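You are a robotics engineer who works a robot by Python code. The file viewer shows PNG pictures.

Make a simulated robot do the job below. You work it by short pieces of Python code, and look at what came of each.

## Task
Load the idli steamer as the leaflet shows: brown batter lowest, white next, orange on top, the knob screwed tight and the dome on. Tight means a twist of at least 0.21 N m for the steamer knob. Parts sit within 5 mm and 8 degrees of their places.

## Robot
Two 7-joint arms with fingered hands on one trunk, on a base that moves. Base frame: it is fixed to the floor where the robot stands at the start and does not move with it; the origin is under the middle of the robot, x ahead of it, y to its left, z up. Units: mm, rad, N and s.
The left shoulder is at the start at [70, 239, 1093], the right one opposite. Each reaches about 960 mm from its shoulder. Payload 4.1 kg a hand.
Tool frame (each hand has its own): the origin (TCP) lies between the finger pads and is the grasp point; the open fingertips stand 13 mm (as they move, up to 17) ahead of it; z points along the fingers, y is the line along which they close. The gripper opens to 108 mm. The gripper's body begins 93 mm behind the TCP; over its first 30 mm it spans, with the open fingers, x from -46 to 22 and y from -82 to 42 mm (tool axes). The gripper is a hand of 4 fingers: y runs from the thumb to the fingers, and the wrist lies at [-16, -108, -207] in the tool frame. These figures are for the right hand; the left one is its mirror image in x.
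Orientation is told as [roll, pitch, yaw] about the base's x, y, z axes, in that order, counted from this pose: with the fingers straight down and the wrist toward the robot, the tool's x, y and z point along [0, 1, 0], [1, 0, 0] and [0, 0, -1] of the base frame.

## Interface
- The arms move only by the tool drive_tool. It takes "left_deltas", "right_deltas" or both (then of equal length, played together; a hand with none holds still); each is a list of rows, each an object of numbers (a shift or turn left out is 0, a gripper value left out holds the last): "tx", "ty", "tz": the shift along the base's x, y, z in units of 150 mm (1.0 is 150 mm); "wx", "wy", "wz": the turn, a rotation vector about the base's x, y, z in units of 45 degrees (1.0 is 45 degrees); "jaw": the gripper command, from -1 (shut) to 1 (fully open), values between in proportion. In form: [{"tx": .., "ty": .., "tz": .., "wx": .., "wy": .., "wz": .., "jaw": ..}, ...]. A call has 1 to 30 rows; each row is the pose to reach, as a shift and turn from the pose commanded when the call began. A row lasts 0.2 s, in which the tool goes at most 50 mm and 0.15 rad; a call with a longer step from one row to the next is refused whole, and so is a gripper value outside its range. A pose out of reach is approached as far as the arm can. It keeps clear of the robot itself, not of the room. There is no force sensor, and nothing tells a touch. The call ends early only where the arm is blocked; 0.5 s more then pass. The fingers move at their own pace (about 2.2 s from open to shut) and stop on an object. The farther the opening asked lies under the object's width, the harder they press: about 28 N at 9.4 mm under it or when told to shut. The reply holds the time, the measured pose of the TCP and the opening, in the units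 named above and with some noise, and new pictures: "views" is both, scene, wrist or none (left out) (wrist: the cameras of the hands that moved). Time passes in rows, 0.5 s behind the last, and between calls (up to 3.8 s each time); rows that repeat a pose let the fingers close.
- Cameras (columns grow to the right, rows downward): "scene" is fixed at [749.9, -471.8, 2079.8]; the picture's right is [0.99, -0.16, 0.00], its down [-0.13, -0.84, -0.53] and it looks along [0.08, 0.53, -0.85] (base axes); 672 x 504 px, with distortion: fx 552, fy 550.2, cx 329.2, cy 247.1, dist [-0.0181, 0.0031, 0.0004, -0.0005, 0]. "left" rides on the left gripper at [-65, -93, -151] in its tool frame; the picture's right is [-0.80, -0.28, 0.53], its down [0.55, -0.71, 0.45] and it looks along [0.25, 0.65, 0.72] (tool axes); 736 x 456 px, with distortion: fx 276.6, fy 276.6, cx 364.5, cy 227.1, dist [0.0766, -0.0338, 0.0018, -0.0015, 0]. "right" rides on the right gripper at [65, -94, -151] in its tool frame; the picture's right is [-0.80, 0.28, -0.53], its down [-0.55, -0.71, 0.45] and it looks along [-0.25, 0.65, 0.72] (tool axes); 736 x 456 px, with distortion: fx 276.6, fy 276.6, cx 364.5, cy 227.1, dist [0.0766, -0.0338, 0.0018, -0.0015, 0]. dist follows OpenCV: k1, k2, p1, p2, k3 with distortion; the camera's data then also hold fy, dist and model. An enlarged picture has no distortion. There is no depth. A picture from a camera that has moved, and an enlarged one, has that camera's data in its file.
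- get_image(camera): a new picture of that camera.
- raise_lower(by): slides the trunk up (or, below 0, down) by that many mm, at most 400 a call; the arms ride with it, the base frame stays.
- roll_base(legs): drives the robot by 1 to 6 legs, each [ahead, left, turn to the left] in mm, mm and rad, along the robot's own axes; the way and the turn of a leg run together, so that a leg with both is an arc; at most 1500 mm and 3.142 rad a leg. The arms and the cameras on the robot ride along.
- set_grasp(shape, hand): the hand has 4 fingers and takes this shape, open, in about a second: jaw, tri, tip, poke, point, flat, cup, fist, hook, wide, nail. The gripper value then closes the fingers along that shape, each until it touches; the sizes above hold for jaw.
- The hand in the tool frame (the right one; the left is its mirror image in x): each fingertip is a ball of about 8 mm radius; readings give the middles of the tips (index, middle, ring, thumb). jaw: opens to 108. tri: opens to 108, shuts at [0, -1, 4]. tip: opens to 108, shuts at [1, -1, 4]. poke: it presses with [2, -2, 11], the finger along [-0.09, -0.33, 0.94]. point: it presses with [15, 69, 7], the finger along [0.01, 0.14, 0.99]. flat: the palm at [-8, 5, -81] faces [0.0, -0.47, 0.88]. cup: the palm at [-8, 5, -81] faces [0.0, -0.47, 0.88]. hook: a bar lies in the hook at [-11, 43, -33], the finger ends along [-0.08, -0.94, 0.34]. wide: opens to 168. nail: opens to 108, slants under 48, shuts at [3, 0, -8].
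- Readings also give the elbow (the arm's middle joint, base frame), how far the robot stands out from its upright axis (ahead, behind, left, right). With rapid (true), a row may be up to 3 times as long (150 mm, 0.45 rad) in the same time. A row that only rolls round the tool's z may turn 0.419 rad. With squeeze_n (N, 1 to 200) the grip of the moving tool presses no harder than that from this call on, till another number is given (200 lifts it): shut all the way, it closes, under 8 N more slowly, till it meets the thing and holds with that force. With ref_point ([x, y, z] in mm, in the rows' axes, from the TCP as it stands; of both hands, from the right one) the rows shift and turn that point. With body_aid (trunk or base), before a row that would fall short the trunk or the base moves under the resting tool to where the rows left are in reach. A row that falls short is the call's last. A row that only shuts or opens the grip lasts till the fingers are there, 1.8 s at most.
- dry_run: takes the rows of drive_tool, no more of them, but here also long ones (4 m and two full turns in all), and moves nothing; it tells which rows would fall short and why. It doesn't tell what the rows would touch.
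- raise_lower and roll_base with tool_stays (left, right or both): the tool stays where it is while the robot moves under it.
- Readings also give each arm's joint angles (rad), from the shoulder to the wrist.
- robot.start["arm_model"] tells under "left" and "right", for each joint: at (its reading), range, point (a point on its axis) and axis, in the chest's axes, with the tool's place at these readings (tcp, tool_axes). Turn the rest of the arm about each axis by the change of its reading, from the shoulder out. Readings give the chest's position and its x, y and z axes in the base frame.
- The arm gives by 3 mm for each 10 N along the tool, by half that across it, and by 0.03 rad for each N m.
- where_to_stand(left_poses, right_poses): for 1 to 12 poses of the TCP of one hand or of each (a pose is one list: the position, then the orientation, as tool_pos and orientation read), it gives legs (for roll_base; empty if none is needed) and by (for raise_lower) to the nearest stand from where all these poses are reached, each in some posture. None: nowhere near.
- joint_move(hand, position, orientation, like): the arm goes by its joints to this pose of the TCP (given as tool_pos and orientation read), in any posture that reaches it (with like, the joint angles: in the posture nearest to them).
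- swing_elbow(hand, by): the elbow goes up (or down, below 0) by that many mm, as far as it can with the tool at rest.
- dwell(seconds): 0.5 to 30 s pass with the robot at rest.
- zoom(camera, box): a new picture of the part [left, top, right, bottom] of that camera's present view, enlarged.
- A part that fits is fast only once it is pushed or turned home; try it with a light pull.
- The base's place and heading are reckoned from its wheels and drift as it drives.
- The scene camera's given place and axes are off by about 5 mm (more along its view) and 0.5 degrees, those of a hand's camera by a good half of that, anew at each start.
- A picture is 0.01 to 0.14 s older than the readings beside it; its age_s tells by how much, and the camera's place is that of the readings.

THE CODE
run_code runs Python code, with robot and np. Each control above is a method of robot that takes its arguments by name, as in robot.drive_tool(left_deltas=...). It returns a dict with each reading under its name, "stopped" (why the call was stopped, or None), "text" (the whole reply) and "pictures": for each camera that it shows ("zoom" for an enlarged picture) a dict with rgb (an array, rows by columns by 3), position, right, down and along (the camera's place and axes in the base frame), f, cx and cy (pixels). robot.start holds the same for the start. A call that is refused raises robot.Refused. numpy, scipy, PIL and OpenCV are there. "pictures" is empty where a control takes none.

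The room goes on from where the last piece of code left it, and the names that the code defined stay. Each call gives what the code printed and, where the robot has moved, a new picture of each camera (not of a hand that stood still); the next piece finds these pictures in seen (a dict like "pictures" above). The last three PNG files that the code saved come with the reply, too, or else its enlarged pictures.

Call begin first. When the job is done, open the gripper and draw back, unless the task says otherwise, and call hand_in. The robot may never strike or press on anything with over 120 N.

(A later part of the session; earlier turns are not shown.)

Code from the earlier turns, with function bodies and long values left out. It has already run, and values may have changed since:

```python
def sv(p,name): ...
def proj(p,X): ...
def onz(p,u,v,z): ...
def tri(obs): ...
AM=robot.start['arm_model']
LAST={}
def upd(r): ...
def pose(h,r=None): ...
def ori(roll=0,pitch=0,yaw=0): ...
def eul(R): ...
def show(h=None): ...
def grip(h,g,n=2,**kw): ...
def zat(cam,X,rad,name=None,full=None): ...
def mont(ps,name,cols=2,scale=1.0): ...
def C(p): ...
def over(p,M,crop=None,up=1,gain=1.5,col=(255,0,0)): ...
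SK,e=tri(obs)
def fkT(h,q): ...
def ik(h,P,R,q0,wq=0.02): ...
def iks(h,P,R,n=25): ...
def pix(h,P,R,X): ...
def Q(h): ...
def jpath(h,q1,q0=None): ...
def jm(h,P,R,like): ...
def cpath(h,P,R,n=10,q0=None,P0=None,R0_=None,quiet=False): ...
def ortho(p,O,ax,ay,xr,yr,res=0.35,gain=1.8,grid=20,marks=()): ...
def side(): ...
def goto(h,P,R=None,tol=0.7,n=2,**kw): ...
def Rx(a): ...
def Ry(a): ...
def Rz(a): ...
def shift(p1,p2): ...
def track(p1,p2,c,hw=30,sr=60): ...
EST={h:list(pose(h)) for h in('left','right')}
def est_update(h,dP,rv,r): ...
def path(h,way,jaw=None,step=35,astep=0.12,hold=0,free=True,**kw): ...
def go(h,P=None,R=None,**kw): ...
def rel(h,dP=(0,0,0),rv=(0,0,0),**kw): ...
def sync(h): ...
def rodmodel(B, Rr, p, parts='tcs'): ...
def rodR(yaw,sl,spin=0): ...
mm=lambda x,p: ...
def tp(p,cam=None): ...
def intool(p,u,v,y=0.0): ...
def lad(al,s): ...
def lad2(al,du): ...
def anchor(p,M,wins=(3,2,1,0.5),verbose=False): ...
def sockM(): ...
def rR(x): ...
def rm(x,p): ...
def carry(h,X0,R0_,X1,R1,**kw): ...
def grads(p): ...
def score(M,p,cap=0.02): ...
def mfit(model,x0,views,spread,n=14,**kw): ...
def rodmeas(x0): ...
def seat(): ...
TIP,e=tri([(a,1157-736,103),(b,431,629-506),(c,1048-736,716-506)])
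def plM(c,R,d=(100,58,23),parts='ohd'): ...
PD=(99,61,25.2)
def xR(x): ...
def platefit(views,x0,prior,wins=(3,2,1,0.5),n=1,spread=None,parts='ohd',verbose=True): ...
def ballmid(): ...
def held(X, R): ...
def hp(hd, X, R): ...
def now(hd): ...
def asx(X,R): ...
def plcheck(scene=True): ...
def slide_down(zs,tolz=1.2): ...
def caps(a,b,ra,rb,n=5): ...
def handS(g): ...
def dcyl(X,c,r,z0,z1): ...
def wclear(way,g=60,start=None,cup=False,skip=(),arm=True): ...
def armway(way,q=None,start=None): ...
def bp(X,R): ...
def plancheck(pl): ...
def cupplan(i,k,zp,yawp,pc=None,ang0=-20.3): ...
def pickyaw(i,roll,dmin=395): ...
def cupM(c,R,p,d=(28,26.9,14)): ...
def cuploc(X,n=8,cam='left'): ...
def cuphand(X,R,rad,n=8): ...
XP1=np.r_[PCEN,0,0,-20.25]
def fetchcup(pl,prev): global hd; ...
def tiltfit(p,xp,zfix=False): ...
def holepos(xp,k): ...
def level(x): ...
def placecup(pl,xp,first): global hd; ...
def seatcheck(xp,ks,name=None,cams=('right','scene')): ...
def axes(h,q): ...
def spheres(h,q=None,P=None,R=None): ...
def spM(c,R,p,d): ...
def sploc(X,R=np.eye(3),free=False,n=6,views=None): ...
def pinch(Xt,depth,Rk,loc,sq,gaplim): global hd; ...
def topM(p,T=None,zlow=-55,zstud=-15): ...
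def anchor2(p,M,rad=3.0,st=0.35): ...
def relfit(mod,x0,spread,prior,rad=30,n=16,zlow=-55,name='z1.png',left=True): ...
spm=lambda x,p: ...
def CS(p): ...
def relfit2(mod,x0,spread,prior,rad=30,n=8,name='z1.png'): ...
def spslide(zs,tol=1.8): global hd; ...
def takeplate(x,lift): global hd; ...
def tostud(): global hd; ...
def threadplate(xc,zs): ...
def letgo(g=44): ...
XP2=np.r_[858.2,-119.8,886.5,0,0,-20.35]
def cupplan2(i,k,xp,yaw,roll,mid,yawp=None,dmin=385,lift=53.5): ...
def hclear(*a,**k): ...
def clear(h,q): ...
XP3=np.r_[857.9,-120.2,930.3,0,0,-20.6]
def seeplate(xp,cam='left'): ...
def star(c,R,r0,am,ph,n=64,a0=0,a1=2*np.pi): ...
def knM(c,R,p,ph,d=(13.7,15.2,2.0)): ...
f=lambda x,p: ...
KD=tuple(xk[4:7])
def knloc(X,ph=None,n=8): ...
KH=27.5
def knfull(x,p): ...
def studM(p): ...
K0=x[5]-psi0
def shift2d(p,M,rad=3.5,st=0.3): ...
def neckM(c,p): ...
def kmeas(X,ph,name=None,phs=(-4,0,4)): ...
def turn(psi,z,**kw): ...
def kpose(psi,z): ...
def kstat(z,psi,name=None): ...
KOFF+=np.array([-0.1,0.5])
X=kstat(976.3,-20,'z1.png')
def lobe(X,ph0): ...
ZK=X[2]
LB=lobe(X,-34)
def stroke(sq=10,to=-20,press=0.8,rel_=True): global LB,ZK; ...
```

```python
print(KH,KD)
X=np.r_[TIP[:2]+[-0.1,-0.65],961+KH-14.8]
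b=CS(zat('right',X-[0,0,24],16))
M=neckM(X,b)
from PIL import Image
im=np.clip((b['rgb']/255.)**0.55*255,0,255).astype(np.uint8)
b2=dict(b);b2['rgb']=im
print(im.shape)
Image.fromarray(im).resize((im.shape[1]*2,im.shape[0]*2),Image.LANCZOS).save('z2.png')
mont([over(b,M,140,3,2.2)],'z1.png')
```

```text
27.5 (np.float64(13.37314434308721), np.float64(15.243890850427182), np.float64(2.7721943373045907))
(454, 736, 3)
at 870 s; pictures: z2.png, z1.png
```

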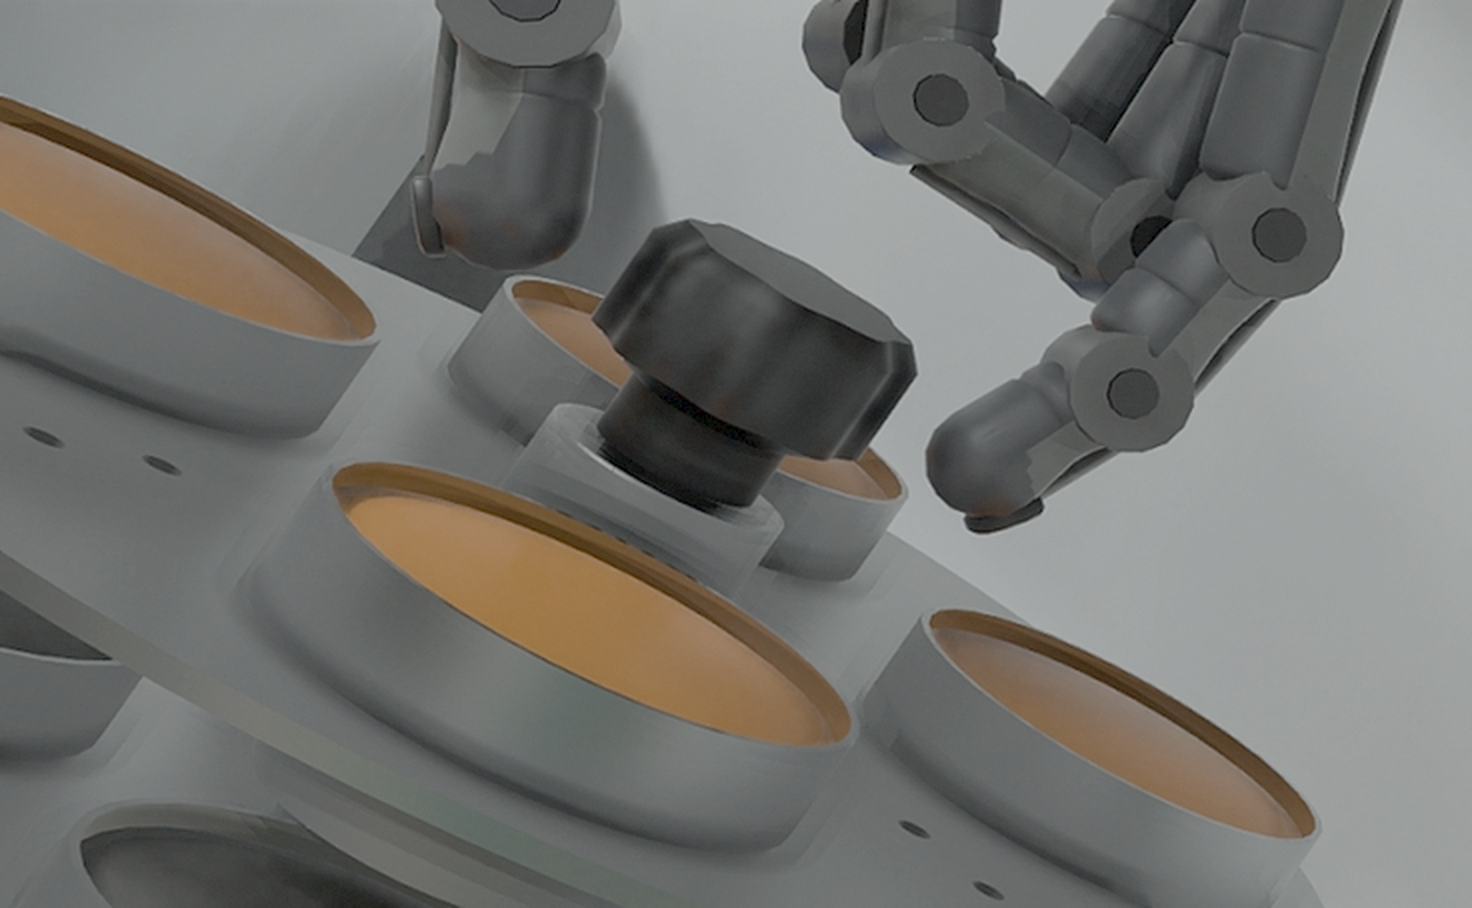

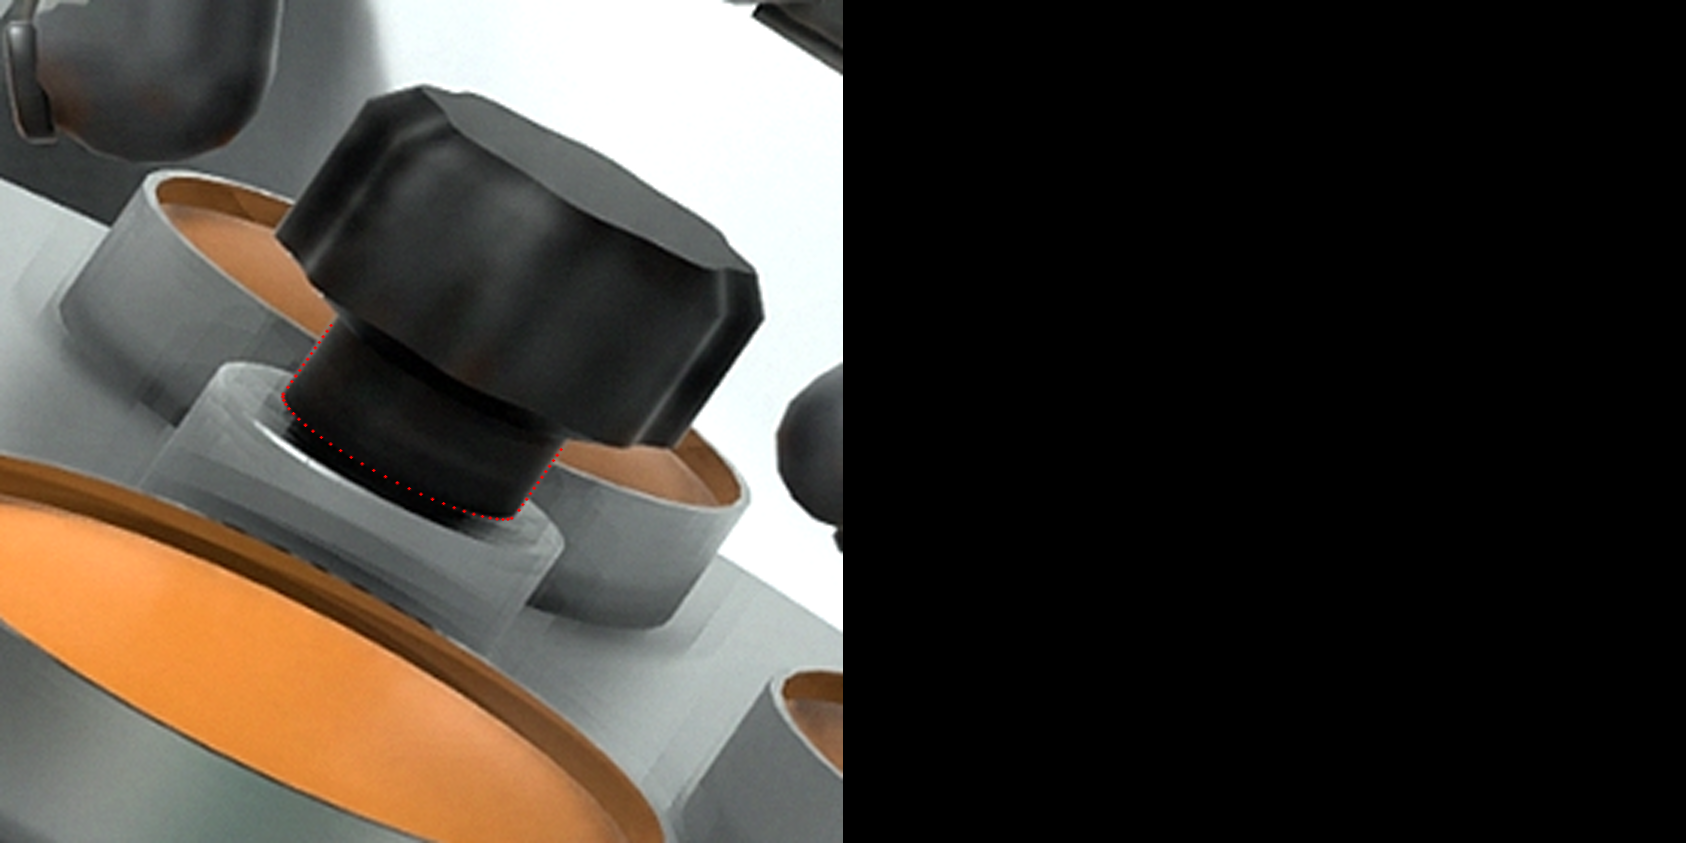

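```python
print(XP3)
ZK=961+KH-14.8
def kmeas(X,ph,name=None,phs=(0,)):
    X=np.array(X,float);b=CS(zat('right',X-[0,0,20],25));c=CS(zat('scene',X,25))
    v=b['position']-X;az=np.arctan2(v[1],v[0])
    M1=np.vstack([neckM(X,b)[30:],star(X,np.eye(3),KD[0],0.7,np.radians(ph),40,az+np.pi-1.2,az+np.pi+1.2),star(X-[0,0,17],np.eye(3),KD[1],0.8,np.radians(ph),30,az-1.5,az+1.5)])
    d1,s1=shift2d(b,M1,1.2,0.15)
    M=np.vstack([star(X-[0,0,KD[2]],np.eye(3),KD[1],0.8,np.radians(ph),64)]);v=c['position']-X;az=np.arctan2(v[1],v[0])
    far=np.cos(np.arctan2(M[:,1]-X[1],M[:,0]-X[0])-az)<0.25
    M2=np.vstack([M[far],star(X,np.eye(3),KD[0],0.7,np.radians(ph),20,az-1.2,az+1.2),star(X-[0,0,17],np.eye(3),KD[1],0.8,np.radians(ph),20,az-1.2,az+1.2)])
    d2,s2=shift2d(c,M2,2.0)
    Xn,e=tri([(b,*proj(b,X+d1)[0]),(c,*proj(c,X+d2)[0])])
    if name: mont([over(b,np.c_[M1[:,:3]+d1,M1[:,3:]],110,2,2.2),over(c,np.c_[M2[:,:3]+d2,M2[:,3:]],73,3,2.2)],name)
    return Xn,ph,(round(s1,2),round(s2,2),round(e[0],2))
X,ph,q=kmeas(np.r_[TIP[:2]+[-0.1,-0.65],ZK],LB,'z1.png');print(X-[0,0,KH]-TIP,q)
```

```text
[ 857.9 -120.2  930.3    0.     0.   -20.6]
[ -0.1   -0.3  -15.44] (np.float64(0.92), np.float64(0.89), np.float64(0.1))
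at 870 s; pictures: z1.png
```

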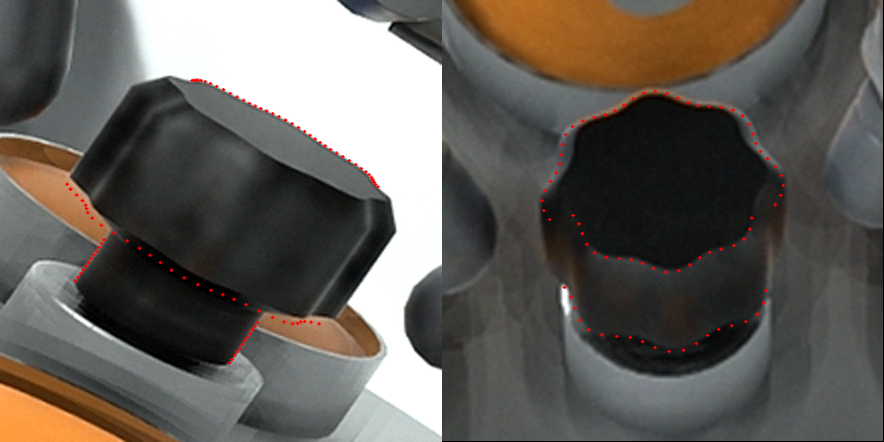

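```python
ZK=X[2]
def pyaw():
    p=C(zat('scene',XP3[:3]+[0,0,8],100));x,s=tiltfit(p,XP3,True);print('   plate',np.round(x-XP3,2),'%.2f'%s);return x
pyaw()
for i in range(5):
    z0=ZK
    d=stroke(sq=10,to=-20,press=0.6,rel_=True);x=pyaw()
    if abs(d)>6 or z0-ZK<0.12 or abs(x[5]-XP3[5]+1)>3: print('break',d,z0-ZK);break
```

```text
plate [-0.31  0.2  -0.03  0.8  -0.25 -2.75] 0.53
foot-tip [ -0.17  -0.35 -15.7 ] lobe -26.7 gap 27.4 tips x [-2.  1.] [-2.  1.] yaw -20.19 None
   plate [-0.51  0.27 -0.03  0.42 -0.55 -2.45] 0.53
foot-tip [  0.04  -0.34 -15.93] lobe -27.5 gap 27.8 tips x [-1.9  1.3] [-1.9  1.3] yaw -20.42 None
   plate [-0.23  0.81 -0.02  0.28 -1.24 -0.95] 0.49
foot-tip [ -0.05  -0.39 -16.12] lobe -27.4 gap 26.8 tips x [-1.5  1.2] [-1.5  1.2] yaw -20.25 None
   plate [-0.32  0.05 -0.03  0.68 -0.32 -3.23] 0.50
foot-tip [ -0.    -0.26 -16.36] lobe -24.0 gap 24.7 tips x [0.4 0.9] [0.4 0.9] yaw -20.08 None
   plate [-0.    0.84 -0.01  0.28 -1.52 -3.12] 0.50
foot-tip [ -0.62  -1.46 -16.16] lobe -44.2 gap 28.1 tips x [-0.3  1.8] [0.5 1.1] yaw -19.91 None
   plate [-0.44 -0.34 -0.03  0.75 -0.32 -1.88] 0.48
break -20.20979646756478 -0.20291481022275093
at 919 s; pictures: scene, z1.png
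```

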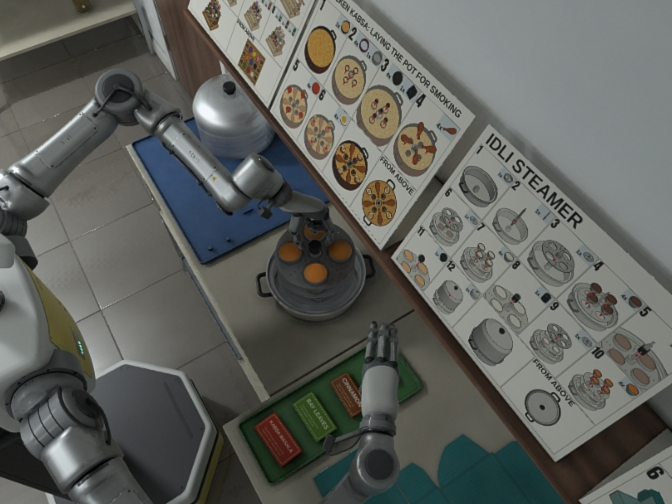

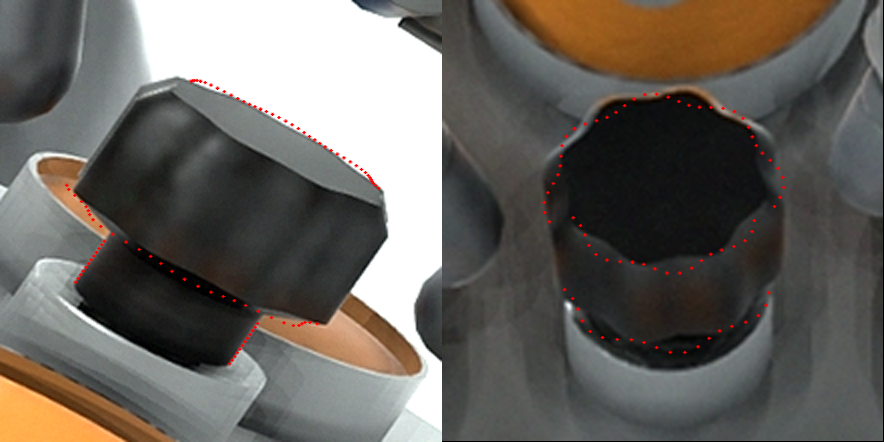

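```python
X,ph,q=kmeas(np.r_[TIP[:2]+[-0.1,-0.35],961+KH-16.5],LB,'z1.png');print(X-[0,0,KH]-TIP,q,lobe(X,LB))
b=CS(zat('right',X-[0,0,24],16))
im=np.clip((b['rgb']/255.)**0.55*255,0,255).astype(np.uint8)
Image.fromarray(im).resize((im.shape[1]*2,im.shape[0]*2),Image.LANCZOS).save('z2.png')
seatcheck(XP3,'ABCD','z3.png')
```

```text
[ -0.08  -0.32 -16.54] (np.float64(0.88), np.float64(0.89), np.float64(0.12)) -44.683015463836576
right plate [-0.33 -1.29  0.51  0.69 -0.6   1.04] 0.45
scene plate [-0.44  0.18 -0.03  0.17 -0.99 -2.15] 0.50
A rim - hole [ 0.76 -1.29 14.03] tilt [-0.29 -2.34] score 0.43
B rim - hole [ 0.58 -0.47 14.44] tilt [2.18 0.89] score 0.38
C rim - hole [ 0.89  1.01 13.88] tilt [-0.83  0.73] score 0.82
D rim - hole [-1.03  0.37 11.88] tilt [-2.17 -2.73] score 0.53
at 919 s; pictures: z1.png, z2.png, z3.png
```

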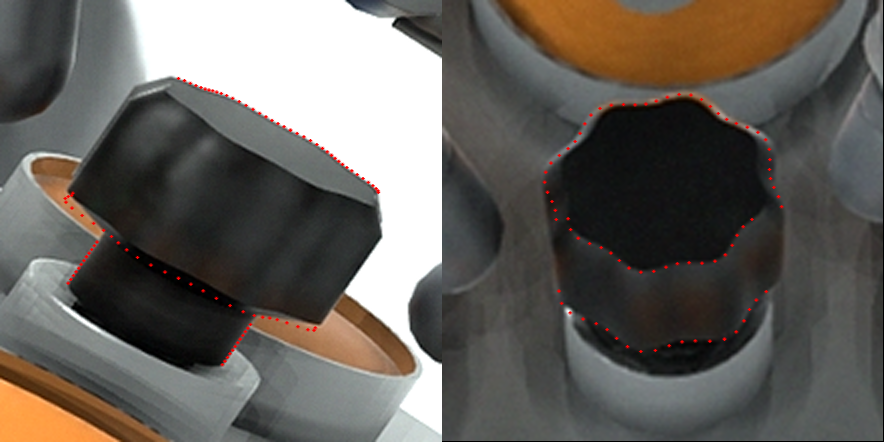

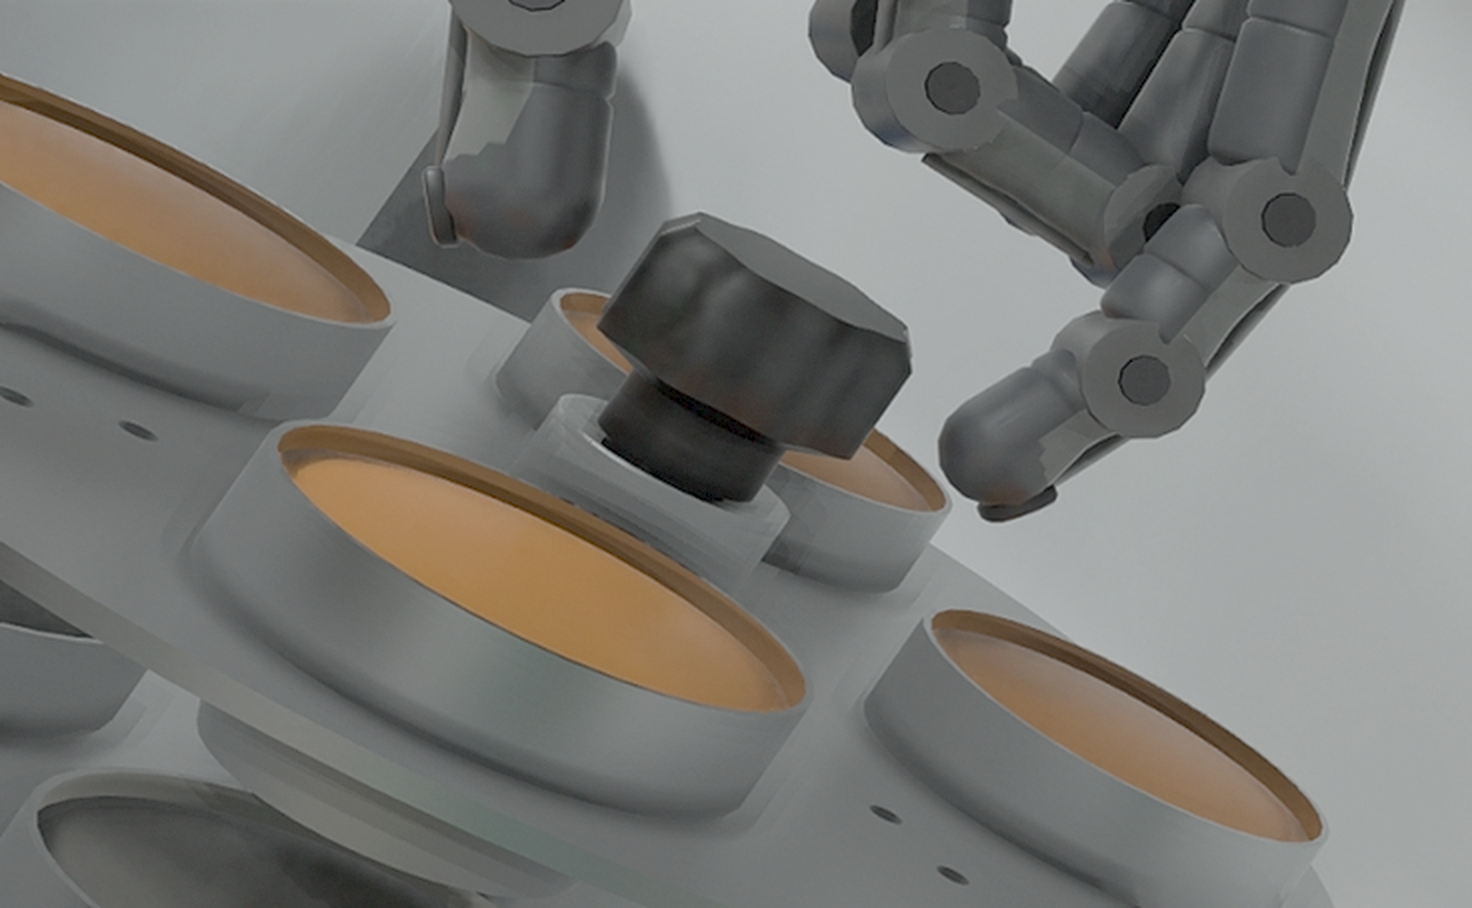

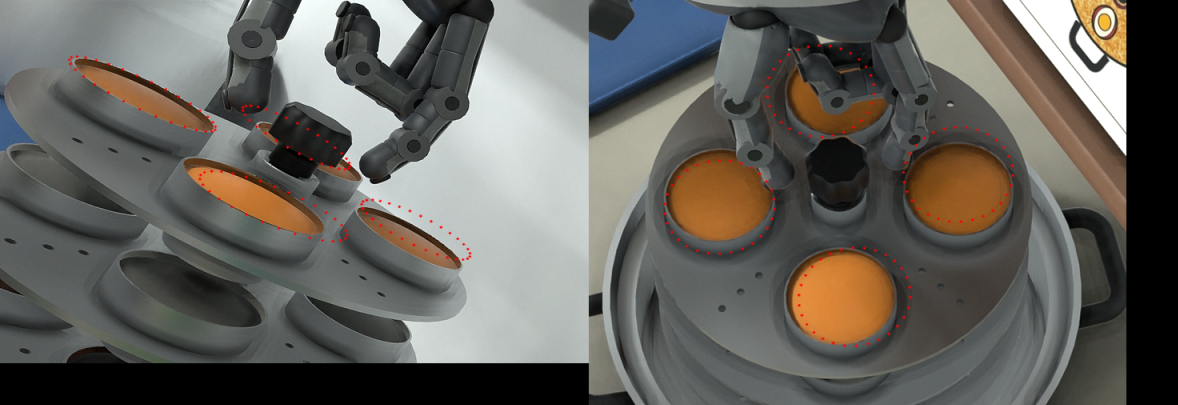

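```python
print(XP1,XP2,XP3,PD)
def yscan(p,xp,parts='ohd',rng=np.arange(-45,45,1.5)):
    out=[]
    for d in rng:
        x=xp.copy();x[5]+=d
        out.append(score(plM(x[:3],xR(x),PD,parts),p))
    return np.array(out),rng
pS=C(zat('scene',XP3[:3]+[0,0,-30],125));pR=C(zat('right',XP3[:3]+[0,0,-40],110))
for p in (pS,pR):
    for xp in (XP1,XP2,XP3):
        s,r=yscan(p,xp);i=np.argsort(-s)[:4];print(xp[2],r[i],s[i].round(2))
sv(pS,'z1.png') if False else Image.fromarray(pS['rgb']).resize((1344,1008),Image.LANCZOS).save('z1.png')
Image.fromarray(np.clip((pR['rgb']/255.)**0.7*255,0,255).astype(np.uint8)).resize((1472,912),Image.LANCZOS).save('z2.png')
z=robot.zoom(camera='scene',box=[385,120,672,470])['pictures']['zoom']['rgb'];Image.fromarray(z).resize((z.shape[1]*2,z.shape[0]*2),Image.LANCZOS).save('z3.png')
```

```text
[ 858.4  -120.6   843.      0.      0.    -20.25] [ 858.2  -119.8   886.5     0.      0.    -20.35] [ 857.9 -120.2  930.3    0.     0.   -20.6] (99, 61, 25.2)
843.0 [ -7.5  -6.   12.  -21. ] [0.28 0.28 0.27 0.27]
886.5 [40.5 25.5 37.5 34.5] [0.38 0.37 0.37 0.37]
930.3 [-10.5  -9.  -12.   -6. ] [0.63 0.58 0.55 0.53]
843.0 [42.  39.  37.5 -6. ] [0.36 0.36 0.35 0.34]
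886.5 [-27.  -25.5 -24.  -18. ] [0.42 0.41 0.41 0.39]
930.3 [-9.  -7.5  4.5  3. ] [0.48 0.48 0.48 0.47]
at 919 s; pictures: z1.png, z2.png, z3.png
```

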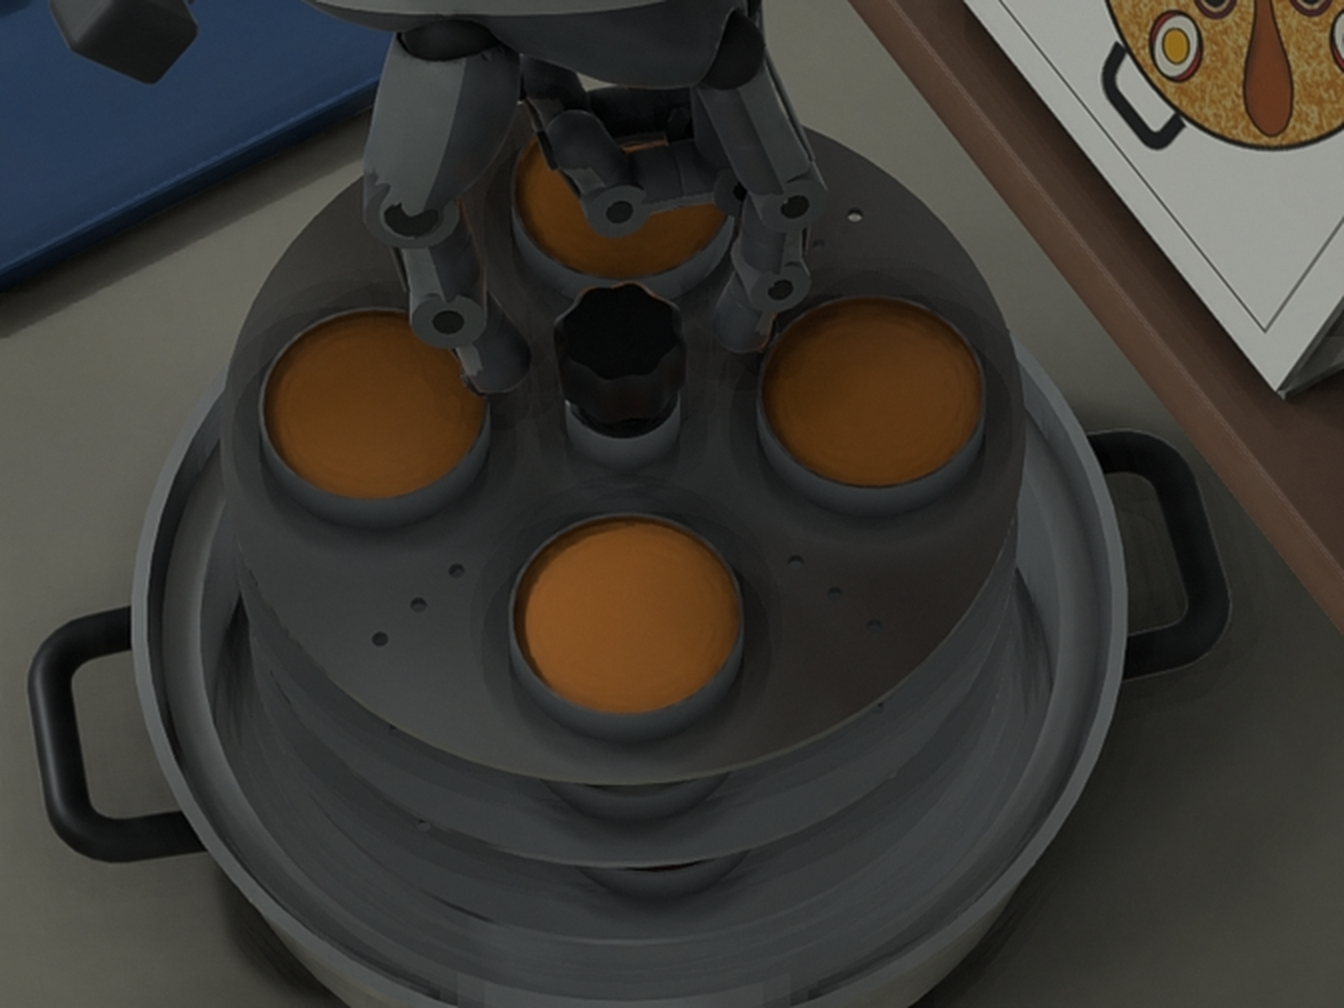

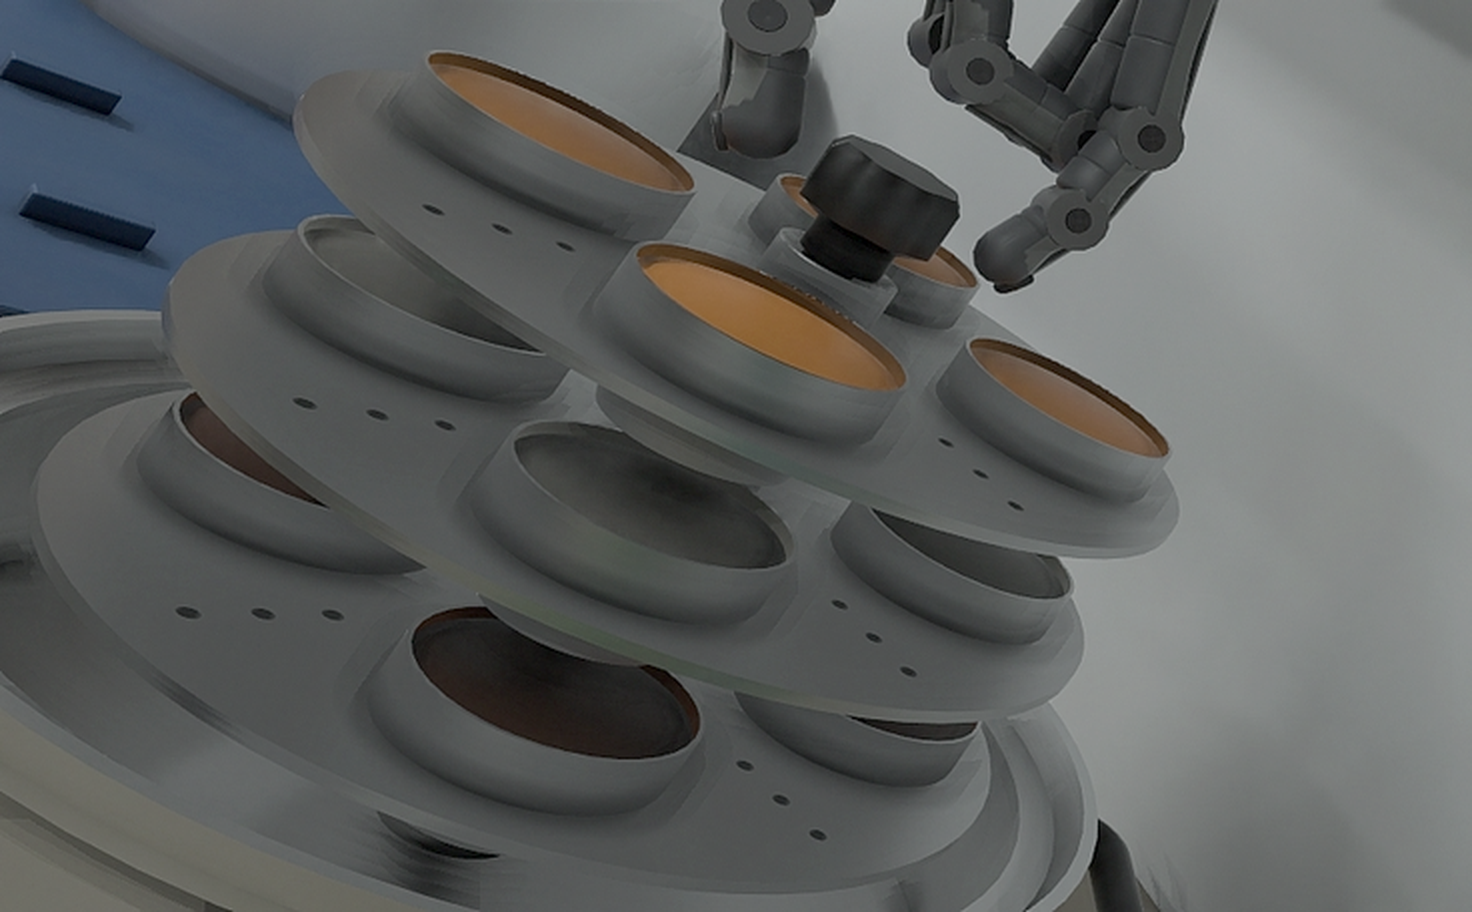

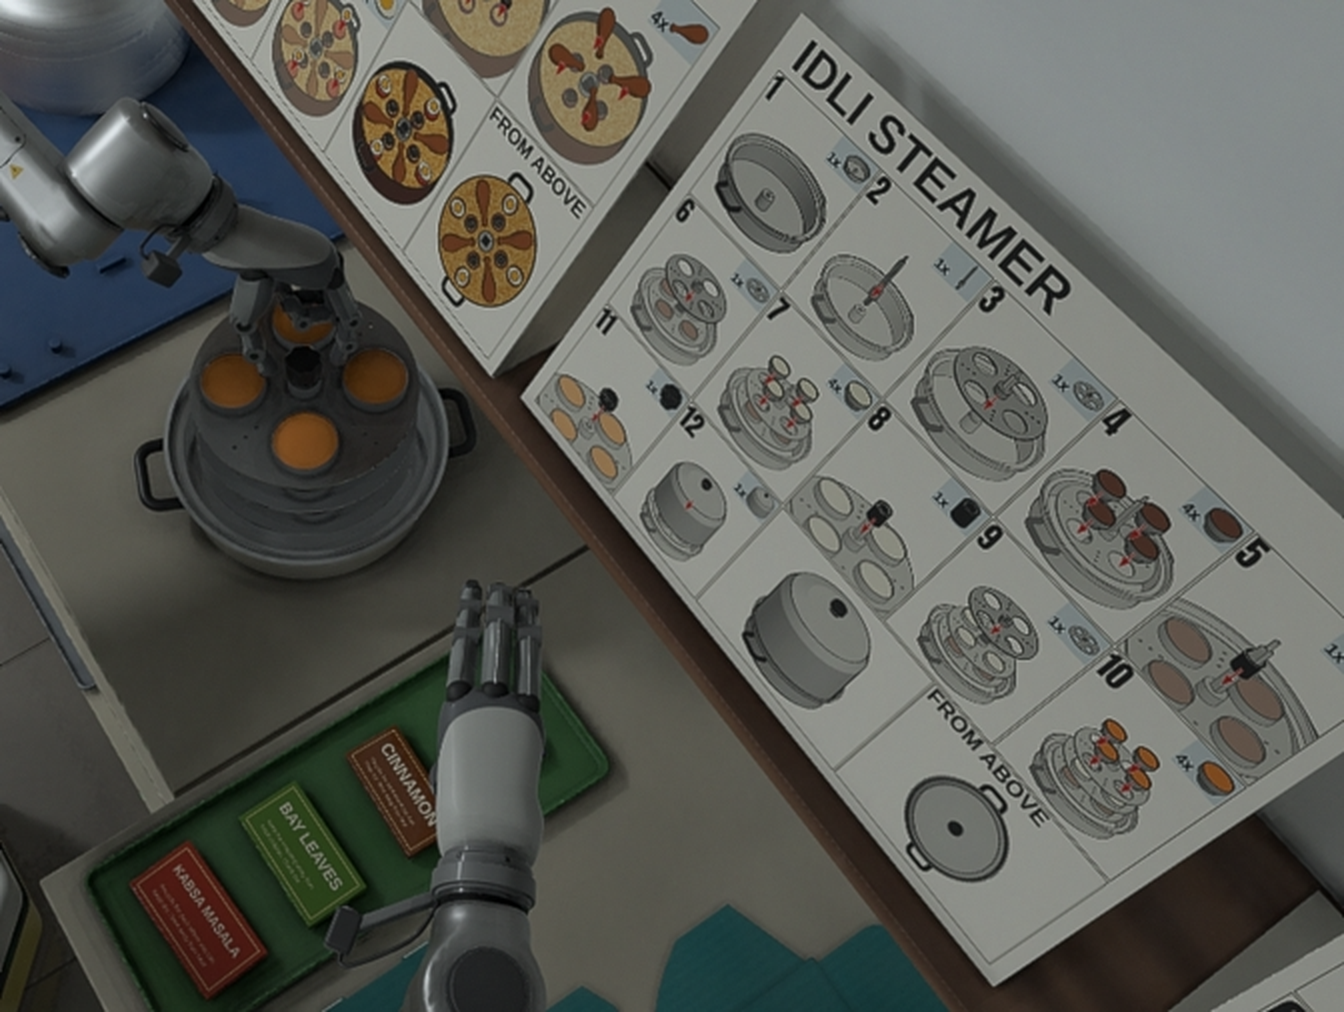

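```python
pts={930.3:[(433,210),(501,228),(566,246),(946,442),(980,474),(1015,506)],886.5:[(305,403),(377,414),(445,425),(839,604),(873,637),(908,671)],843.0:[(187,612),(263,613),(333,615),(744,765),(781,800),(817,834)]}
sx=pR['rgb'].shape[1]/1472;sy=pR['rgb'].shape[0]/912
for z,P in pts.items():
    W=np.array([onz(pR,(u+.5)*sx-.5,(v+.5)*sy-.5,z) for u,v in P])[:,:2]
    loc=np.array([[r*np.cos(np.radians(a)),r*np.sin(np.radians(a))] for a,r in [(225,84),(225,71),(225,58),(315,58),(315,71),(315,84)]])
    A=loc-loc.mean(0);Bq=W-W.mean(0);th=np.degrees(np.arctan2((A[:,0]*Bq[:,1]-A[:,1]*Bq[:,0]).sum(),(A*Bq).sum()))
    print(z,'yaw',th,'centre',W.mean(0)-Rz(th)[:2,:2]@loc.mean(0), np.degrees(np.arctan2(*(W-SK[:2]).T[::-1])).round(1))
sx=pS['rgb'].shape[1]/1344
for z in (830,840):
    H=np.array([onz(pS,u*sx,v*sx,z) for u,v in [(55,745),(1205,545)]]);print(H,np.degrees(np.arctan2(H[1,1]-H[0,1],H[1,0]-H[0,0])))
Image.fromarray(pS['rgb']).save('z1.png')
```

```text
930.3 yaw -30.662377730137493 centre [ 855.73 -124.32] [-162.9 -162.9 -162.4  -78.7  -78.5  -78.1]
886.5 yaw -29.32995127310804 centre [ 856.43 -122.72] [-162.8 -162.7 -162.2  -76.6  -76.2  -75.9]
843.0 yaw -25.06166050296968 centre [ 856.74 -122.36] [-158.9 -158.7 -158.2  -72.1  -71.7  -71.4]
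[[ 713.62  -71.37  830.  ]
 [ 997.53 -181.19  830.  ]] -21.147024520979286
[[ 712.02  -76.6   840.  ]
 [ 993.67 -185.54  840.  ]] -21.147024520979283
at 919 s; pictures: z1.png
```

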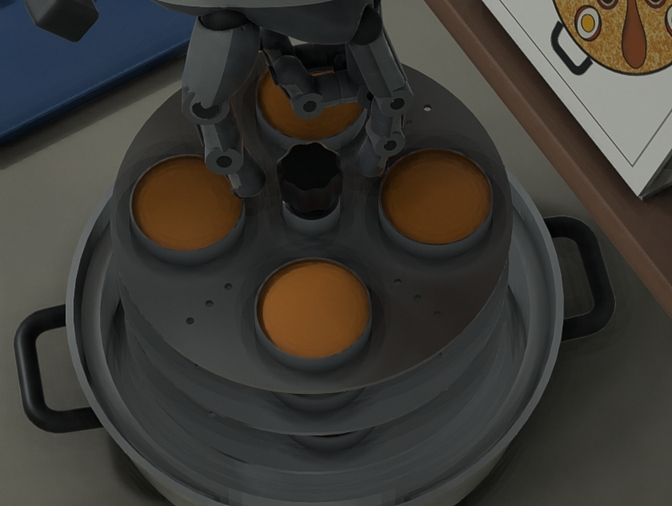

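```python
show('right');print({k:v for k,v in LAST.items() if k not in('pictures',)})
```

```text
right [ 805.89 -439.63 1027.8 ] [  0.06 -49.96  50.22] gap 107.8 jaw q [ 0.33  1.42 -0.45  1.59 -0.06  0.69  1.43] elb [ 334.24 -650.4  1061.8 ]
{'stopped': None, 'clock': 919.0, 'left_tool_pos': [837.3, 225.9, 969.1], 'left_orientation': [-0.34, -0.01, 0.052], 'left_finger_gap': 44.2, 'left_shape': 'tip', 'left_fingertips': [[0.1, 29.6, 4.1], [8.7, -3.1, -51.4], [26.2, -7.7, -60.4], [1.5, -29.5, 3.0]], 'left_joint angles': [1.73, 0.709, -1.653, 1.759, 1.175, -0.677, 1.459], 'left_elbow': [450.5, 513.3, 1227.2], 'right_tool_pos': [913.6, -89.8, 1027.8], 'right_orientation': [0.001, -0.872, 1.278], 'right_finger_gap': 107.8, 'right_shape': 'jaw', 'right_fingertips': [[8.9, 61.0, 4.0], [-9.9, 62.3, 4.1], [-27.7, 62.2, 0.4], [-6.7, -61.0, 1.9]], 'right_joint angles': [0.325, 1.422, -0.447, 1.593, -0.059, 0.693, 1.428], 'right_elbow': [561.8, -468.1, 1061.8], 'trunk travel left (down, up)': [-620.0, 320.0], 'robot x, y, heading': [169.6, 30.8, 0.402], 'stands out': [752.0, 289.0, 403.0, 676.0], 'chest position': [174.7, 29.9, 1114.2], 'chest axes': [[0.9191, 0.3941, -0.0041], [-0.3941, 0.9191, 0.0019], [0.0045, -0.0001, 1.0]], 'taken': '', "right joints allow a turn about the tool's z of": [3.316, -5.061], "left joints allow a turn about the tool's z of": [0.349, -2.094]}
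at 919 s; pictures: none, as the robot has not moved
```

```python
BR=np.array([-0.3,-0.8,3.6]);CP=np.r_[858.0,-120.5]
def rimpose(th,r=89,z=928.8,pit=-72,daz=8):
    R=ori(0,pit,th+180+daz);X=np.r_[CP+r*np.array([np.cos(np.radians(th)),np.sin(np.radians(th))]),z]
    return X-R@BR,R
RPOST=(EST['right'][0].copy(),EST['right'][1].copy(),Q('right').copy())
for pit in(-60,-72,-80):
  for daz in (0,15):
    P,R=rimpose(-165.7,pit=pit,daz=daz)
    q,e=ik('right',P,R,Q('right'));pts=fkT('right',q)[2]
    print(pit,daz,q.round(2),round(e,3),clear('right',q),'elb',pts[3].round(),'wr',pts[5].round())
print(AM['right']['range']);print(fkT('right',Q('right'))[2])
```

```text
-60 0 [ 0.24  0.5  -0.69  2.17 -0.75 -0.75  1.14] 0.001 [211. 288. -24.  53.] elb [ 357. -441.  783.] wr [ 547. -216.  941.]
-60 15 [ 0.26  0.69 -0.66  2.13 -0.62 -0.44  1.26] 0.001 [209. 285. -15.  53.] elb [ 363. -503.  823.] wr [ 574. -272.  941.]
-72 0 [ 0.01  0.1  -0.38  2.02 -1.01 -0.19  1.05] 0.001 [221. 288.  19.  65.] elb [ 273. -309.  732.] wr [ 549. -216.  892.]
-72 15 [ 0.08  0.34 -0.4   2.02 -0.71 -0.05  1.05] 0.0 [219. 288. -25.  66.] elb [ 299. -394.  751.] wr [ 576. -271.  892.]
-80 0 [ 0.23  0.59 -0.7   1.92 -1.62 -0.67  2.04] 0.001 [229. 289. -52.  71.] elb [ 355. -470.  798.] wr [ 557. -214.  860.]
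-80 15 [ 0.02  0.16 -0.31  1.95 -0.59  0.17  0.81] 0.001 [226. 288.  -7.  71.] elb [ 279. -331.  735.] wr [ 582. -267.  860.]
[[-1.15192, 2.96706], [-0.40143, 2.56563], [-2.56563, 2.56563], [0.03491, 2.51327], [-2.86234, 2.86234], [-2.00713, 2.00713], [-3.00197, 3.00197]]
[[ 239.51 -208.4  1113.81]
 [ 246.69 -281.62 1114.64]
 [ 263.01 -394.32 1099.61]
 [ 331.88 -652.29 1060.49]
 [ 440.06 -664.06 1042.51]
 [ 668.1  -626.73 1077.79]
 [ 703.27 -584.54 1074.86]]
at 919 s; pictures: none, as the robot has not moved
```

```python
cz=LAST['chest position'][2]
for up in (100,180):
  LAST['chest position'][2]=cz+up
  ql,e=ik('left',*kpose(23,ZK),Q('left'));print('left',ql.round(2),e,clear('left',ql)[:3],fkT('left',ql)[2][3].round())
  for pit in(-62,-72):
    for daz in (0,15):
      P,R=rimpose(-165.7,pit=pit,daz=daz)
      q,e=ik('right',P,R,Q('right'));pts=fkT('right',q)[2]
      print(up,pit,daz,q.round(2),round(e,3),clear('right',q)[:3],'elb',pts[3].round(),'wr',pts[5].round())
LAST['chest position'][2]=cz
for th,daz in((-165.7,20),(-165.7,35),(-75.7,-40)):
    P,R=rimpose(th,pit=-90,daz=daz);R=R@Rz(180);print(th,daz);o=iks('right',P,R,15)
```

```text
left [ 1.59  0.5  -1.69  1.76  0.79 -1.24  2.37] 0.00041227182032901367 [ 86. 158. 197.] [ 641.  235. 1252.]
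100 -62 0 [-0.07  0.09 -0.39  1.9  -0.99 -0.16  1.02] 0.001 [212. 288.  61.] elb [ 243. -305.  830.] wr [ 547. -216.  933.]
100 -62 15 [ 0.02  0.35 -0.45  1.9  -0.7  -0.04  1.02] 0.0 [210. 287.  22.] elb [ 276. -400.  850.] wr [ 573. -272.  933.]
100 -72 0 [-0.14 -0.15 -0.24  1.84 -0.69  0.19  0.53] 0.001 [221. 288.  45.] elb [ 220. -215.  836.] wr [ 549. -216.  892.]
100 -72 15 [-0.04  0.16 -0.33  1.81 -0.54  0.24  0.72] 0.001 [219. 288.  29.] elb [ 252. -332.  833.] wr [ 576. -271.  892.]
left [ 1.43  0.44 -1.71  1.67  0.63 -1.22  2.38] 0.00044078931427879675 [ 86. 158. 197.] [ 639.  230. 1263.]
180 -62 0 [-0.15 -0.13 -0.24  1.73 -0.72  0.13  0.57] 0.001 [212. 288.  82.] elb [ 213. -225.  915.] wr [ 547. -216.  933.]
180 -62 15 [-0.05  0.2  -0.38  1.71 -0.57  0.19  0.74] 0.001 [210. 287.  68.] elb [ 248. -346.  915.] wr [ 573. -272.  933.]
180 -72 0 [-0.15 -0.18 -0.2   1.64 -0.48  0.39  0.29] 0.001 [221. 288.  60.] elb [ 215. -207.  918.] wr [ 549. -216.  892.]
180 -72 15 [-0.07  0.11 -0.32  1.61 -0.38  0.43  0.5 ] 0.001 [219. 288.  42.] elb [ 244. -314.  911.] wr [ 576. -271.  892.]
-165.7 20
m 0.31 [ 0.97  1.11 -0.96  2.2  -2.37  0.93  0.85] elb [ 502. -569. 1060.] wr [ 588. -247. 1038.]
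m 0.31 [ 1.08  1.14 -1.09  2.21 -2.39  0.88  0.94] elb [ 510. -568. 1090.] wr [ 588. -247. 1038.]
m 0.29 [ 1.29  1.17 -1.35  2.22 -2.46  0.8   1.13] elb [ 523. -557. 1144.] wr [ 588. -248. 1038.]
m 0.12 [ 1.08  1.16 -1.48  2.4   0.22 -0.9  -1.77] elb [ 502. -573. 1082.] wr [ 589. -248. 1038.]
m 0.10 [ 0.42  0.55 -0.53  2.41  0.45 -1.45 -2.67] elb [ 425. -453.  821.] wr [ 589. -248. 1038.]
m 0.10 [ 0.68  0.97 -0.95  2.42  0.4  -1.12 -2.2 ] elb [ 468. -555.  956.] wr [ 589. -248. 1038.]
-165.7 35
m 0.47 [ 0.41  0.52 -0.08  2.04 -2.14  1.41 -0.24] elb [ 427. -455.  823.] wr [ 622. -291. 1038.]
m 0.47 [ 0.85  1.16 -0.89  2.04 -1.95  0.69  0.23] elb [ 473. -588. 1045.] wr [ 622. -291. 1038.]
m 0.46 [ 1.23  1.26 -1.36  2.06 -2.02  0.45  0.47] elb [ 495. -581. 1139.] wr [ 622. -291. 1038.]
m 0.41 [ 1.66  1.22 -1.84  2.1  -2.4   0.3   1.04] elb [ 520. -543. 1232.] wr [ 622. -291. 1038.]
m 0.35 [ 1.72  1.2  -1.91  2.12 -2.51  0.29  1.19] elb [ 523. -534. 1246.] wr [ 622. -291. 1038.]
m 0.33 [ 1.61  1.24 -2.13  2.18 -0.33 -0.32 -1.2 ] elb [ 512. -556. 1213.] wr [ 622. -291. 1038.]
-75.7 -40
m 1.07 [ 0.77  0.98 -0.68  1.44 -1.28  0.94 -0.87] elb [ 490. -555.  990.] wr [ 774. -389. 1038.]
m 1.06 [ 0.85  1.06 -0.87  1.46 -1.14  0.82 -0.92] elb [ 493. -566. 1022.] wr [ 774. -389. 1038.]
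m 0.95 [ 1.25  1.21 -1.59  1.56 -0.49  0.49 -1.31] elb [ 508. -571. 1130.] wr [ 774. -389. 1038.]
m 0.88 [ 1.31  1.21 -1.69  1.58 -0.37  0.45 -1.4 ] elb [ 510. -569. 1144.] wr [ 774. -389. 1038.]
m 0.35 [ 0.59  0.5  -0.04  1.83  1.22 -1.53  2.65] elb [ 486. -437.  856.] wr [ 774. -389. 1038.]
m 0.07 [ 1.86  1.04 -2.25  1.58 -2.79 -0.45  1.4 ] elb [ 554. -481. 1275.] wr [ 774. -389. 1038.]
at 919 s; pictures: none, as the robot has not moved
```

```python
def rimpose(th,r=91,z=928.8,pit=-75,daz=-25):
    R=ori(0,pit,th+180+daz)@Rz(180);X=np.r_[CP+r*np.array([np.cos(np.radians(th)),np.sin(np.radians(th))]),z]
    return X-R@BR,R
def rclear(P,R,g,yaws=(-25,-29.3,-30.7)):
    S=handS(g).copy();S[:,0]*=-1;X=P+S[:,:3]@R.T;r=S[:,3];o={}
    for n,z,yw in zip('123',(843,886.5,930.3),yaws):
        o['p'+n]=(dcyl(X,np.r_[CP,0],99,z-3,z)-r).min()
        o['c'+n]=min((dcyl(X,np.r_[CP+61*np.array([np.cos(a),np.sin(a)]),0],27,z-14,z+14)-r).min() for a in np.radians(yw+np.arange(4)*90))
    o['pot']=(dcyl(X,np.r_[CP,0],128,780,847)-r).min();o['knob']=(dcyl(X,np.r_[CP,0],17,930,975)-r).min()
    return {k:round(float(v),1) for k,v in o.items()}
qg=np.array([0.85,1.06,-0.87,1.46,-1.14,0.82,-0.92])
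for pit,daz in((-75,-25),(-75,-15),(-80,-25),(-70,-25)):
    P,R=rimpose(-75.7,pit=pit,daz=daz);q,e=ik('right',P,R,qg);print(pit,daz,rclear(P,R,16),q.round(2),round(e,3),clear('right',q),fkT('right',q)[2][5].round())
P,R=rimpose(-75.7);Ppre=P-120*np.r_[R[:2,2]/np.linalg.norm(R[:2,2]),0]+[0,0,40]
qpre,e=ik('right',Ppre,R,qg);print(Ppre,qpre,e)
q0=Q('right');WAY=[]
for s in np.linspace(0,1,13)[1:]:
    q=q0+(qpre-q0)*s;Pi,Ri,pts=fkT('right',q);WAY.append((Pi,Ri));print(Pi.round(),clear('right',q),min(rclear(Pi,Ri,108).values()))
```

```text
-75 -25 {'p1': 54.3, 'c1': 55.3, 'p2': 12.8, 'c2': 31.2, 'p3': 4.8, 'c3': 26.0, 'pot': 48.3, 'knob': 62.2} [ 1.07  1.   -0.98  1.24 -1.16  1.2  -1.08] 0.0 [ 61. 124.  91.  76.] [ 832. -378. 1087.]
-75 -15 {'p1': 54.5, 'c1': 56.3, 'p2': 13.3, 'c2': 31.8, 'p3': 4.8, 'c3': 26.3, 'pot': 48.4, 'knob': 62.1} [ 1.11  0.94 -0.98  1.09 -1.12  1.34 -1.31] 0.0 [ 57. 101.  91.  76.] [ 862. -384. 1087.]
-80 -25 {'p1': 52.3, 'c1': 53.1, 'p2': 10.3, 'c2': 30.5, 'p3': 5.1, 'c3': 27.2, 'pot': 43.8, 'knob': 63.3} [ 1.01  1.   -0.94  1.24 -1.11  1.16 -1.14] 0.0 [ 77. 126.  86.  76.] [ 830. -391. 1071.]
-70 -25 {'p1': 56.5, 'c1': 56.8, 'p2': 15.3, 'c2': 31.9, 'p3': 4.5, 'c3': 24.7, 'pot': 51.2, 'knob': 61.0} [ 1.13  1.   -1.02  1.24 -1.22  1.24 -1.03] 0.0 [ 47. 122.  96.  76.] [ 835. -364. 1102.]
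[ 857.81 -330.27  968.96] [ 1.01  1.18 -0.89  1.2  -1.06  1.35 -1.25] 0.00028061247277380114
[ 810. -435. 1018.] [109. 242. 188. 291.] 208.6
[ 820. -429. 1011.] [119. 237. 187. 275.] 188.4
[ 830. -422. 1006.] [127. 227. 187. 260.] 169.2
[ 840. -413. 1002.] [132. 217. 184. 246.] 151.7
[ 849. -404.  999.] [120. 208. 184. 234.] 136.5
[ 856. -392.  997.] [108. 201. 191. 225.] 124.2
[ 861. -380.  995.] [ 96. 196. 179. 218.] 115.2
[ 865. -367.  992.] [ 84. 192. 165. 215.] 109.7
[ 866. -355.  988.] [ 72. 191. 153. 206.] 107.5
[ 865. -344.  983.] [ 60. 171. 143. 196.] 108.1
[ 862. -335.  976.] [ 47. 156. 136. 187.] 104.3
[ 858. -330.  969.] [ 35. 146. 131. 182.] 103.4
at 919 s; pictures: none, as the robot has not moved
```

```python
def rimpose(th,r=91,z=928.8,pit=-78,daz=-30):
    R=ori(0,pit,th+180+daz)@Rz(180);X=np.r_[CP+r*np.array([np.cos(np.radians(th)),np.sin(np.radians(th))]),z]
    return X-R@BR,R
P,R=rimpose(-75.7);print(rclear(P,R,16));AP=np.r_[R[:2,2]/np.linalg.norm(R[:2,2]),0];Ppre=P-100*AP+[0,0,3]
qpre,e=ik('right',Ppre,R,qg);print(Ppre,qpre,e,clear('right',qpre))
upd(robot.set_grasp(shape='tip',hand='right'));grip('right',18);sync('right')
q0=Q('right');WAY=[]
for s in np.linspace(0,1,13)[1:]:
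    q=q0+(qpre-q0)*s;Pi,Ri,pts=fkT('right',q);WAY.append((Pi,Ri))
WAY[-1]=(Ppre,R)
path('right',WAY[:6]);show('right');print(clear('right',Q('right')))
q,c,e=cpath('right',*WAY[8])
if c.min()>30 and e<0.02:
    path('right',WAY[6:9]);show('right');print(clear('right',Q('right')))
    q,c,e=cpath('right',*WAY[-1])
    if c.min()>30 and e<0.02:
        path('right',WAY[9:]);show('right');print(clear('right',Q('right')))
print(LAST['right_fingertips'])
Image.fromarray(zat('scene',np.r_[CP+[20,-120],930],160)['rgb']).save('z1.png')
```

```text
{'p1': 53.0, 'c1': 53.1, 'p2': 11.0, 'c2': 30.6, 'p3': 5.0, 'c3': 26.6, 'pot': 45.4, 'knob': 62.9}
[ 852.71 -308.58  931.77] [ 0.9   1.18 -0.88  1.32 -1.07  1.18 -1.17] 0.0001773968000361347 [ 85. 164.  91. 164.]
right [ 849.98 -382.09  974.4 ] [-74.66  13.81 120.76] gap 19.1 tip q [ 0.53  1.22 -0.47  1.45 -0.72  1.    0.22] elb [ 398.76 -616.63 1014.4 ]
[137. 211. 155. 215.]
right path clear [107. 196. 126. 196.] ikerr 0.000 q [ 0.67  1.14 -0.53  1.36 -1.    1.17 -0.43]
right [ 858.34 -342.94  959.9 ] [-81.3   54.77 143.27] gap 19.1 tip q [ 0.65  1.15 -0.52  1.38 -0.99  1.16 -0.43] elb [ 435.28 -598.67 1017.7 ]
[110. 202. 128. 197.]
right path clear [ 85. 164.  91. 164.] ikerr 0.000 q [ 0.8   1.09 -0.62  1.3  -1.25  1.31 -1.11]
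right [ 854.3  -308.42  932.3 ] [  -0.86   78.04 -106.77] gap 19.1 tip q [ 0.79  1.09 -0.61  1.31 -1.24  1.31 -1.1 ] elb [ 474.71 -577.71 1027.1 ]
[ 85. 167.  93. 165.]
[[1.0, 16.3, 3.6], [-8.8, -4.7, -50.0], [-26.9, -8.0, -60.0], [-0.2, -17.2, 2.9]]
at 931 s; pictures: scene, right, z1.png
```

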